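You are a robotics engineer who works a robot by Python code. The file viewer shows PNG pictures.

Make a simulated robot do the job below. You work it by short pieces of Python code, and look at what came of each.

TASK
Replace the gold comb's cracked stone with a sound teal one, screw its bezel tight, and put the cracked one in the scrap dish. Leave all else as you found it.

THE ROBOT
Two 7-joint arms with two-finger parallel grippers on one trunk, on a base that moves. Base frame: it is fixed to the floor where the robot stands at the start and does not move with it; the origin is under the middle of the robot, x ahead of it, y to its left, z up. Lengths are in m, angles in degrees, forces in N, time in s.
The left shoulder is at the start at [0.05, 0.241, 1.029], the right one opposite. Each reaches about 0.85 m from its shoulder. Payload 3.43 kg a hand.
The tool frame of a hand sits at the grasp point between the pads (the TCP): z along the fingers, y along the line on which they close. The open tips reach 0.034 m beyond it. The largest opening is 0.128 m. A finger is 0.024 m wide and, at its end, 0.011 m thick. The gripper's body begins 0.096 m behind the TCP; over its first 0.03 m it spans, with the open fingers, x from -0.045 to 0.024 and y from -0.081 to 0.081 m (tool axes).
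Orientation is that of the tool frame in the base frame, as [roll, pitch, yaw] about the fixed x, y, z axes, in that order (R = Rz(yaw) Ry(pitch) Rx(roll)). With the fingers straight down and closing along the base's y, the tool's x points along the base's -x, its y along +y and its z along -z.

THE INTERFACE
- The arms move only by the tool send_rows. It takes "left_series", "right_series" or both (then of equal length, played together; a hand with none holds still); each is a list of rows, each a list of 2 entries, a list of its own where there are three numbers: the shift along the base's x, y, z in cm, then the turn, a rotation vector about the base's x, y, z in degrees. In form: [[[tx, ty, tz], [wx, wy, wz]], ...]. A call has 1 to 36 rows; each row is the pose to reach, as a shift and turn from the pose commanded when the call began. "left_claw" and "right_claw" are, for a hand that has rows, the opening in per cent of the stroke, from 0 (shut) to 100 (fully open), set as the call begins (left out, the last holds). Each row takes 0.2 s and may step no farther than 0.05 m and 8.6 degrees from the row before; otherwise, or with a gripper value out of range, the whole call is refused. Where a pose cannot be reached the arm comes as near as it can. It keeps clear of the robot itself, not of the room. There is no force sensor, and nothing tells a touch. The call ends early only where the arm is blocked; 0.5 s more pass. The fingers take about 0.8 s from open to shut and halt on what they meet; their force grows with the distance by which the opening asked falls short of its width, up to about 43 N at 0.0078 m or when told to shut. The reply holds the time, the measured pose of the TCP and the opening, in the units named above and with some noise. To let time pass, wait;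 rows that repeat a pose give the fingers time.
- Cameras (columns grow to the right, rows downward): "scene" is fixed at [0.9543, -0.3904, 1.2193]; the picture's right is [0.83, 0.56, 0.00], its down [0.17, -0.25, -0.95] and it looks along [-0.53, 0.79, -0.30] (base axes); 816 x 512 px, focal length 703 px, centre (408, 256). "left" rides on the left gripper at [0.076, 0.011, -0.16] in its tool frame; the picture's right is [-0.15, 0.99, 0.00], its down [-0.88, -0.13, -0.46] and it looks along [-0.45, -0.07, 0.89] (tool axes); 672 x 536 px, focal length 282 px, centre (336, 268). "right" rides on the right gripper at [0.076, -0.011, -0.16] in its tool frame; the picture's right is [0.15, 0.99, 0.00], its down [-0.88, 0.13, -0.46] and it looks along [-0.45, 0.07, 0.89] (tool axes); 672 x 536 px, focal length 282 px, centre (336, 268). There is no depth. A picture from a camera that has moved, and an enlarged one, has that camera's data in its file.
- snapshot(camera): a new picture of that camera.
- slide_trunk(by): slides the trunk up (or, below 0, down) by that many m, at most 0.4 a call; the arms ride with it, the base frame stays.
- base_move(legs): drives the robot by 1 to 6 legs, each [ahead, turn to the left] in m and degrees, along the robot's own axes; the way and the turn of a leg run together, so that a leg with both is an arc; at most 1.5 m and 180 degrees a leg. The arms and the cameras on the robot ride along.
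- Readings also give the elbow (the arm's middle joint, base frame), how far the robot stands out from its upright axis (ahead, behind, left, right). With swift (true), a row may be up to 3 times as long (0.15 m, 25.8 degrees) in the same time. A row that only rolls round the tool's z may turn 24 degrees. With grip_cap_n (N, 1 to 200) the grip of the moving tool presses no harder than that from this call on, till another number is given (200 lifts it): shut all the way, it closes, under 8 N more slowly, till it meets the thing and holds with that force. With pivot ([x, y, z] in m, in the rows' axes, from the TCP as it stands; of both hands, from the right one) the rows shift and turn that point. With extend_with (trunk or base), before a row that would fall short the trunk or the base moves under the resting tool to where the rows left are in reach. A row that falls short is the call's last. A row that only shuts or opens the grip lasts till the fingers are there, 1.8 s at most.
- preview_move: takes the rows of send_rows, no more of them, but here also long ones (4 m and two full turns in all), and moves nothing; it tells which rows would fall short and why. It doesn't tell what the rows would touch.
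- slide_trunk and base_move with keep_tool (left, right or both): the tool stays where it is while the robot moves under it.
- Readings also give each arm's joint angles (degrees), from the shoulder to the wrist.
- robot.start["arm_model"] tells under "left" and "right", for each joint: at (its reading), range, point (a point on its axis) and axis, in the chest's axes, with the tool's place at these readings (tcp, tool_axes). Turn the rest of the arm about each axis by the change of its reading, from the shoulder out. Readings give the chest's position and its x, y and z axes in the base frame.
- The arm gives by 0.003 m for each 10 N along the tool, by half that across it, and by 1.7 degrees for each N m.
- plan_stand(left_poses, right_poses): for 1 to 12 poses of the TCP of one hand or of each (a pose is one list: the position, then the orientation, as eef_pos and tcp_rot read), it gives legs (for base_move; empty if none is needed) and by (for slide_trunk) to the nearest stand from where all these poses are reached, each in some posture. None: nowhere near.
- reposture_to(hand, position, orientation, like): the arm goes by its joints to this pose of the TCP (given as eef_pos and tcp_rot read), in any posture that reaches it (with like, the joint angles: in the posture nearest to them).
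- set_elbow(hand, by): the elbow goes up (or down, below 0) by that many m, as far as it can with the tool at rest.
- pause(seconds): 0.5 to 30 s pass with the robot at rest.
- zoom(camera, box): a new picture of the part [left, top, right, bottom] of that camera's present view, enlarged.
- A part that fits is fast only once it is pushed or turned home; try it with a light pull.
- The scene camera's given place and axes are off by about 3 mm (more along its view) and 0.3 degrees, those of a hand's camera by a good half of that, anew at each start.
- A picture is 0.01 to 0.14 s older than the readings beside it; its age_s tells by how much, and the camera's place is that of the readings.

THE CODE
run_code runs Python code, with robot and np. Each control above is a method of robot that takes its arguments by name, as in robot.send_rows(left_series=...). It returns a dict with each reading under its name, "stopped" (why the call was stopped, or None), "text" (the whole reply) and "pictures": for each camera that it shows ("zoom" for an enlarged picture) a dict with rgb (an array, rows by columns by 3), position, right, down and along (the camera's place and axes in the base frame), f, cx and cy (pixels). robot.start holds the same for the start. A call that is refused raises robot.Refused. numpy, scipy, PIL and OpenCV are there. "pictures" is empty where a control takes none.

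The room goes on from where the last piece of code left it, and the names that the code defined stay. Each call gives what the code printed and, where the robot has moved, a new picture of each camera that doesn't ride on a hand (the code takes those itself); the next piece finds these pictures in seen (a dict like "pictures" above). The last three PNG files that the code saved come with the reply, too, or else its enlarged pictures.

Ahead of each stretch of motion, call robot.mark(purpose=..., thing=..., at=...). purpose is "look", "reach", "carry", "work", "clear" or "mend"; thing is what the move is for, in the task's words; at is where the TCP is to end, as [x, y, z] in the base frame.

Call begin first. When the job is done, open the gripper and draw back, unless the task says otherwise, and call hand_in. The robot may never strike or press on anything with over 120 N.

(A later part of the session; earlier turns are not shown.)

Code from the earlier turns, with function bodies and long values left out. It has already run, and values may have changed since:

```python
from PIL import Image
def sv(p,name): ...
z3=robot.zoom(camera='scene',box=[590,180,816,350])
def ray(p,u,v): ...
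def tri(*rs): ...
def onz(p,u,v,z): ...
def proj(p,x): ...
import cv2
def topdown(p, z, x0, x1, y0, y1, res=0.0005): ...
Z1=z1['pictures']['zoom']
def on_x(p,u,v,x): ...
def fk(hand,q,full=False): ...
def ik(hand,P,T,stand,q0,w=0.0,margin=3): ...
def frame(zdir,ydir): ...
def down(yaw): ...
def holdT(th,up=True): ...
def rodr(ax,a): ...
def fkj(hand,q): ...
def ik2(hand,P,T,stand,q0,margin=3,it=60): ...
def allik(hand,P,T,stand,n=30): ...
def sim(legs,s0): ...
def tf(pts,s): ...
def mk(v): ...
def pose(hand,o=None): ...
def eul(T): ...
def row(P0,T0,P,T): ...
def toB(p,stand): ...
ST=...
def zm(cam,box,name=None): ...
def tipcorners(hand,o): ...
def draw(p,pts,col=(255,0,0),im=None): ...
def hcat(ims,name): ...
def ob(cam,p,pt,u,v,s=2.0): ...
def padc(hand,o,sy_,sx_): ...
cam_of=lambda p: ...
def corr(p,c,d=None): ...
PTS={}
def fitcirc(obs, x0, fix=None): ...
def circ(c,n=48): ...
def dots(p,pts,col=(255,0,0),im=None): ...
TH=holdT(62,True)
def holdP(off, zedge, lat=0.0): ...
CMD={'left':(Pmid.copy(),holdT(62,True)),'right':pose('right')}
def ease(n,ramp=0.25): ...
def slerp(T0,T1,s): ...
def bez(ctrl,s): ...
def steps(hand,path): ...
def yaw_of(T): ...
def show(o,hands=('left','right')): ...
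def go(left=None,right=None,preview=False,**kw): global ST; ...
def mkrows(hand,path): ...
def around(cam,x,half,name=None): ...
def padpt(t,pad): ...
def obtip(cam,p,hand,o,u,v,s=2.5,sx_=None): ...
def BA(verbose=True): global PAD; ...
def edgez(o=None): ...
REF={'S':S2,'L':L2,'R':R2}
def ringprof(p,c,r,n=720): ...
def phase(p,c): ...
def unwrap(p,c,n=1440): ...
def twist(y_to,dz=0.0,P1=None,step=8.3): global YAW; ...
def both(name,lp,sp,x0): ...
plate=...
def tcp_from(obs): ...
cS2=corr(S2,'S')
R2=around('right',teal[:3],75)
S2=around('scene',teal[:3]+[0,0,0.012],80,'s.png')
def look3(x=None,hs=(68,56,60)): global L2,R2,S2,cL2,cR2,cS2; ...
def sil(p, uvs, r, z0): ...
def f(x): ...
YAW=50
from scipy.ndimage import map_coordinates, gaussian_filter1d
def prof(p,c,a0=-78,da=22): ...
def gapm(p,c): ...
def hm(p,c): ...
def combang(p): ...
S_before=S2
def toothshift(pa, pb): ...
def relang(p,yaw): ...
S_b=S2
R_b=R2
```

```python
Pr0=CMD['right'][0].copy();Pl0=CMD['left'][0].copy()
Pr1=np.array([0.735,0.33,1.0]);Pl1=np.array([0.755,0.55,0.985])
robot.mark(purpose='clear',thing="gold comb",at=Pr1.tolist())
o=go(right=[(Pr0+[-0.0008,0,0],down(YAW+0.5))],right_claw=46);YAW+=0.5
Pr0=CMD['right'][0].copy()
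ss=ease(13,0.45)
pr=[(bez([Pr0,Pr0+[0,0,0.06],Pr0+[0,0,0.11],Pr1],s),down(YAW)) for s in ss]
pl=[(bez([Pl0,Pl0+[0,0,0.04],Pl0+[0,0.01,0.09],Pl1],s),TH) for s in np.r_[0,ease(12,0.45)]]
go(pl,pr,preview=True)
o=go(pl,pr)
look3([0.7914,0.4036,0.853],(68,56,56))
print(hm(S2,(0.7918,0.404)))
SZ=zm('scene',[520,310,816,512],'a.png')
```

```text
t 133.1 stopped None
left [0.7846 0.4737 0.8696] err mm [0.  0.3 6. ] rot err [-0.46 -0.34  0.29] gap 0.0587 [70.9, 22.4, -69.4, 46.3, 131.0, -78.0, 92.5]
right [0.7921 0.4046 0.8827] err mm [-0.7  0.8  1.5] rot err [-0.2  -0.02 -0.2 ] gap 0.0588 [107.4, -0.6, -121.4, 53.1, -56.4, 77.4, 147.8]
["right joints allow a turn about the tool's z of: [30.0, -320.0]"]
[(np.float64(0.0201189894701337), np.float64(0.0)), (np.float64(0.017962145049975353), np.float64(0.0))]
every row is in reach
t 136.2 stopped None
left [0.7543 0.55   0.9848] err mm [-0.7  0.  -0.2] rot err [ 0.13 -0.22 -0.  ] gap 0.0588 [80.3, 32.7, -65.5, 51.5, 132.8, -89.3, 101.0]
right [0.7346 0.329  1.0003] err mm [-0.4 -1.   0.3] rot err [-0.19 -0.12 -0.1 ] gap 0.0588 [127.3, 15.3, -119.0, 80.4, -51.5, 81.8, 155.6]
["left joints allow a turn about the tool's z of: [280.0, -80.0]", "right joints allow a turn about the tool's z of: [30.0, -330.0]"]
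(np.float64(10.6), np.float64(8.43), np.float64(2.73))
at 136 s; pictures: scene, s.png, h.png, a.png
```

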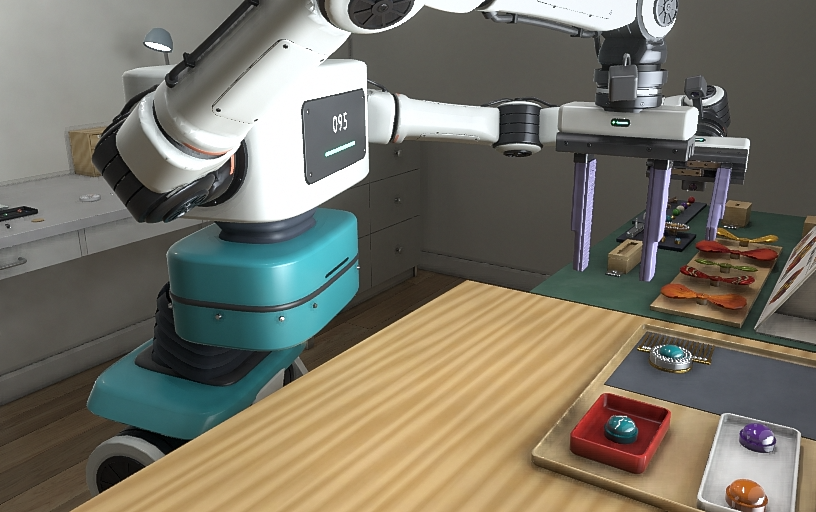

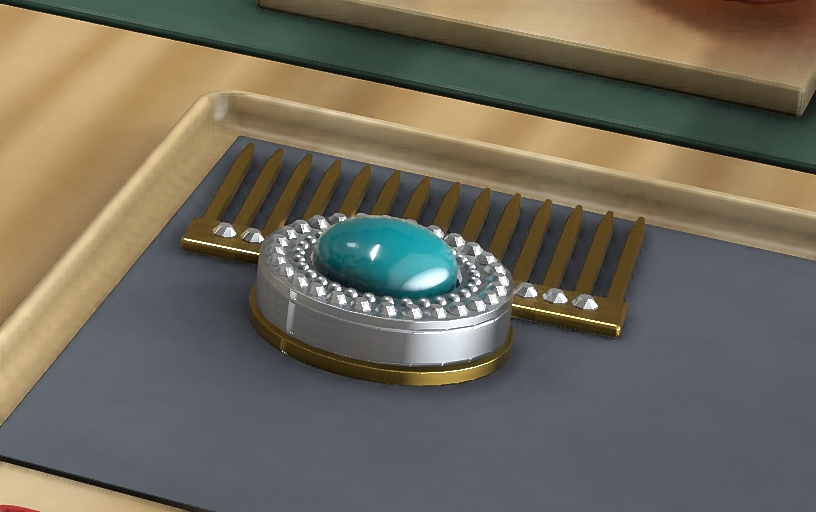

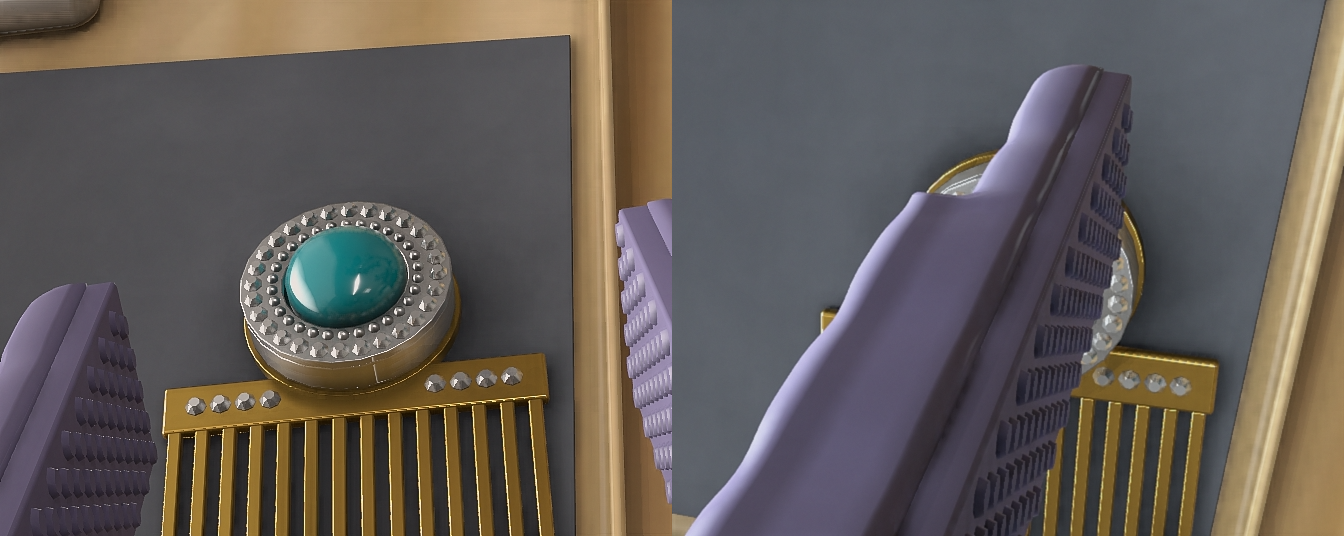

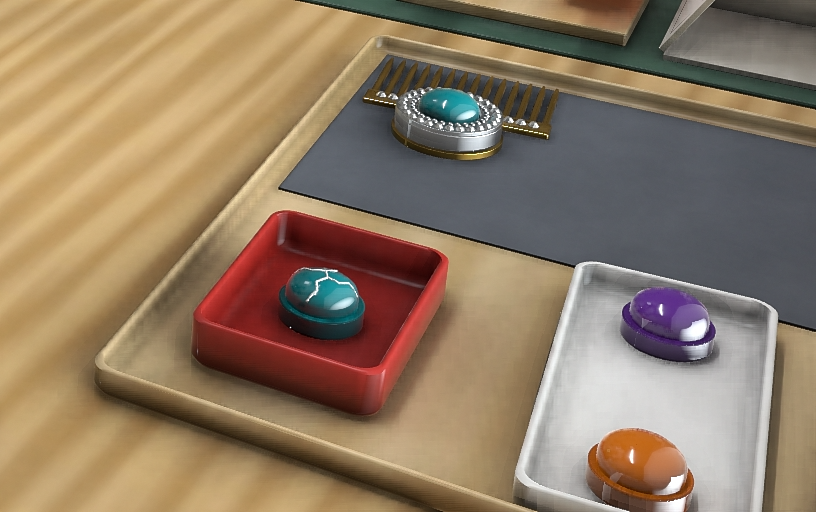

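```python
Zend=zm('scene',[620,320,740,395])
c_end=fitcirc([(cS2,[(250,307),(513,345),(410,374)])],plate,{2:0.8434,3:0.0245})[0];print('seat now',c_end)
print('bezel height now',hm(S2,c_end[:2]),'at start',hm(REF['S'],(0.793,0.402)))
a_=onz(cS2,182,237,0.8435);b_=onz(cS2,622,326,0.8435);print('comb',(a_+b_)/2,np.degrees(np.arctan2(*(b_-a_)[[1,0]])),'start',(PTS['spine n']+PTS['spine f'])/2)
hcat([Image.fromarray(Z1['rgb']),Image.fromarray(Zend['rgb'])],'a.png')
E=zm('scene',[590,180,816,350]);hcat([Image.fromarray(z3['pictures']['zoom']['rgb']),Image.fromarray(E['rgb'])],'b.png')
```

```text
seat now [0.7885 0.406  0.8434 0.0245]
bezel height now (np.float64(10.82), np.float64(8.64), np.float64(2.78)) at start (np.float64(10.82), np.float64(8.66), np.float64(2.78))
comb [0.787  0.4243 0.8435] 4.058124919030537 start [0.7915 0.4172 0.8435]
at 136 s; pictures: a.png, b.png
```

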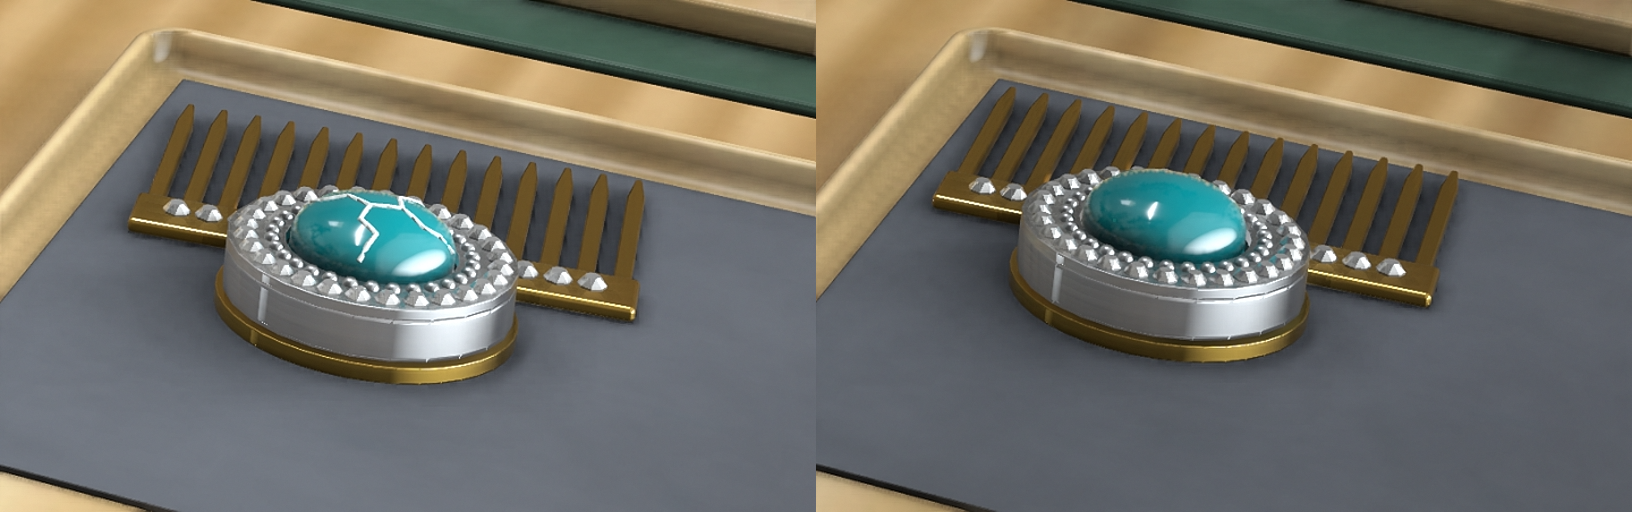

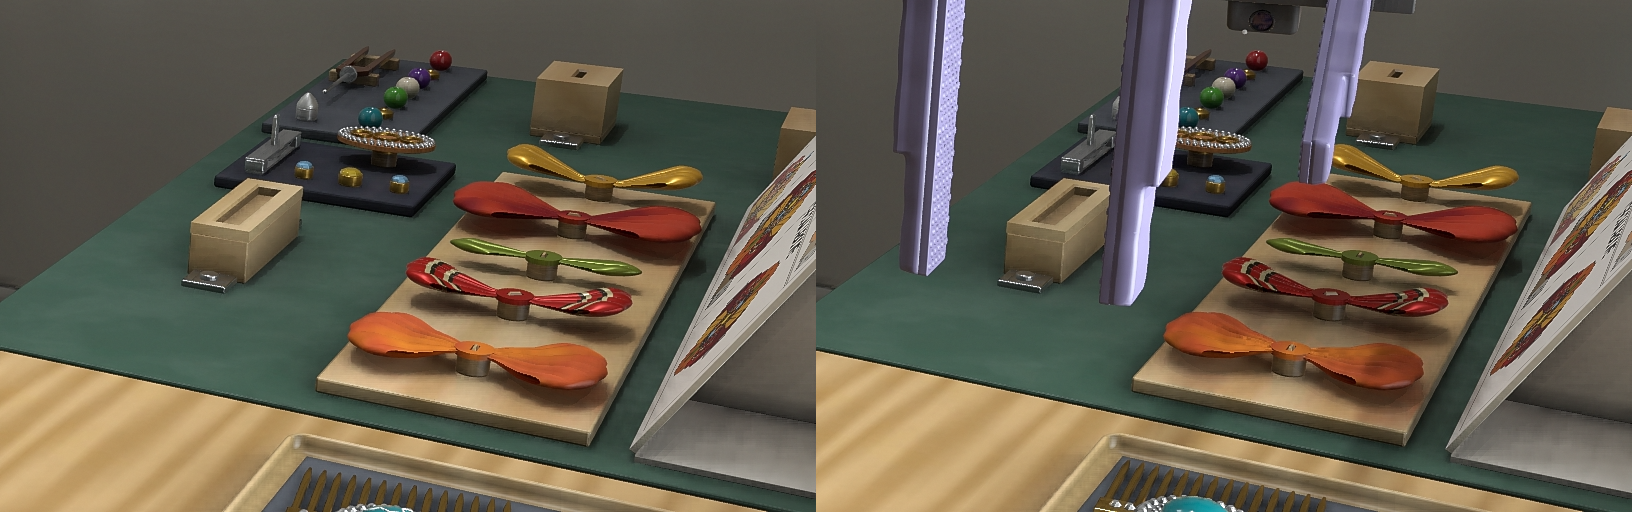

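Request:
hand_in()

```text
Handed in.
```

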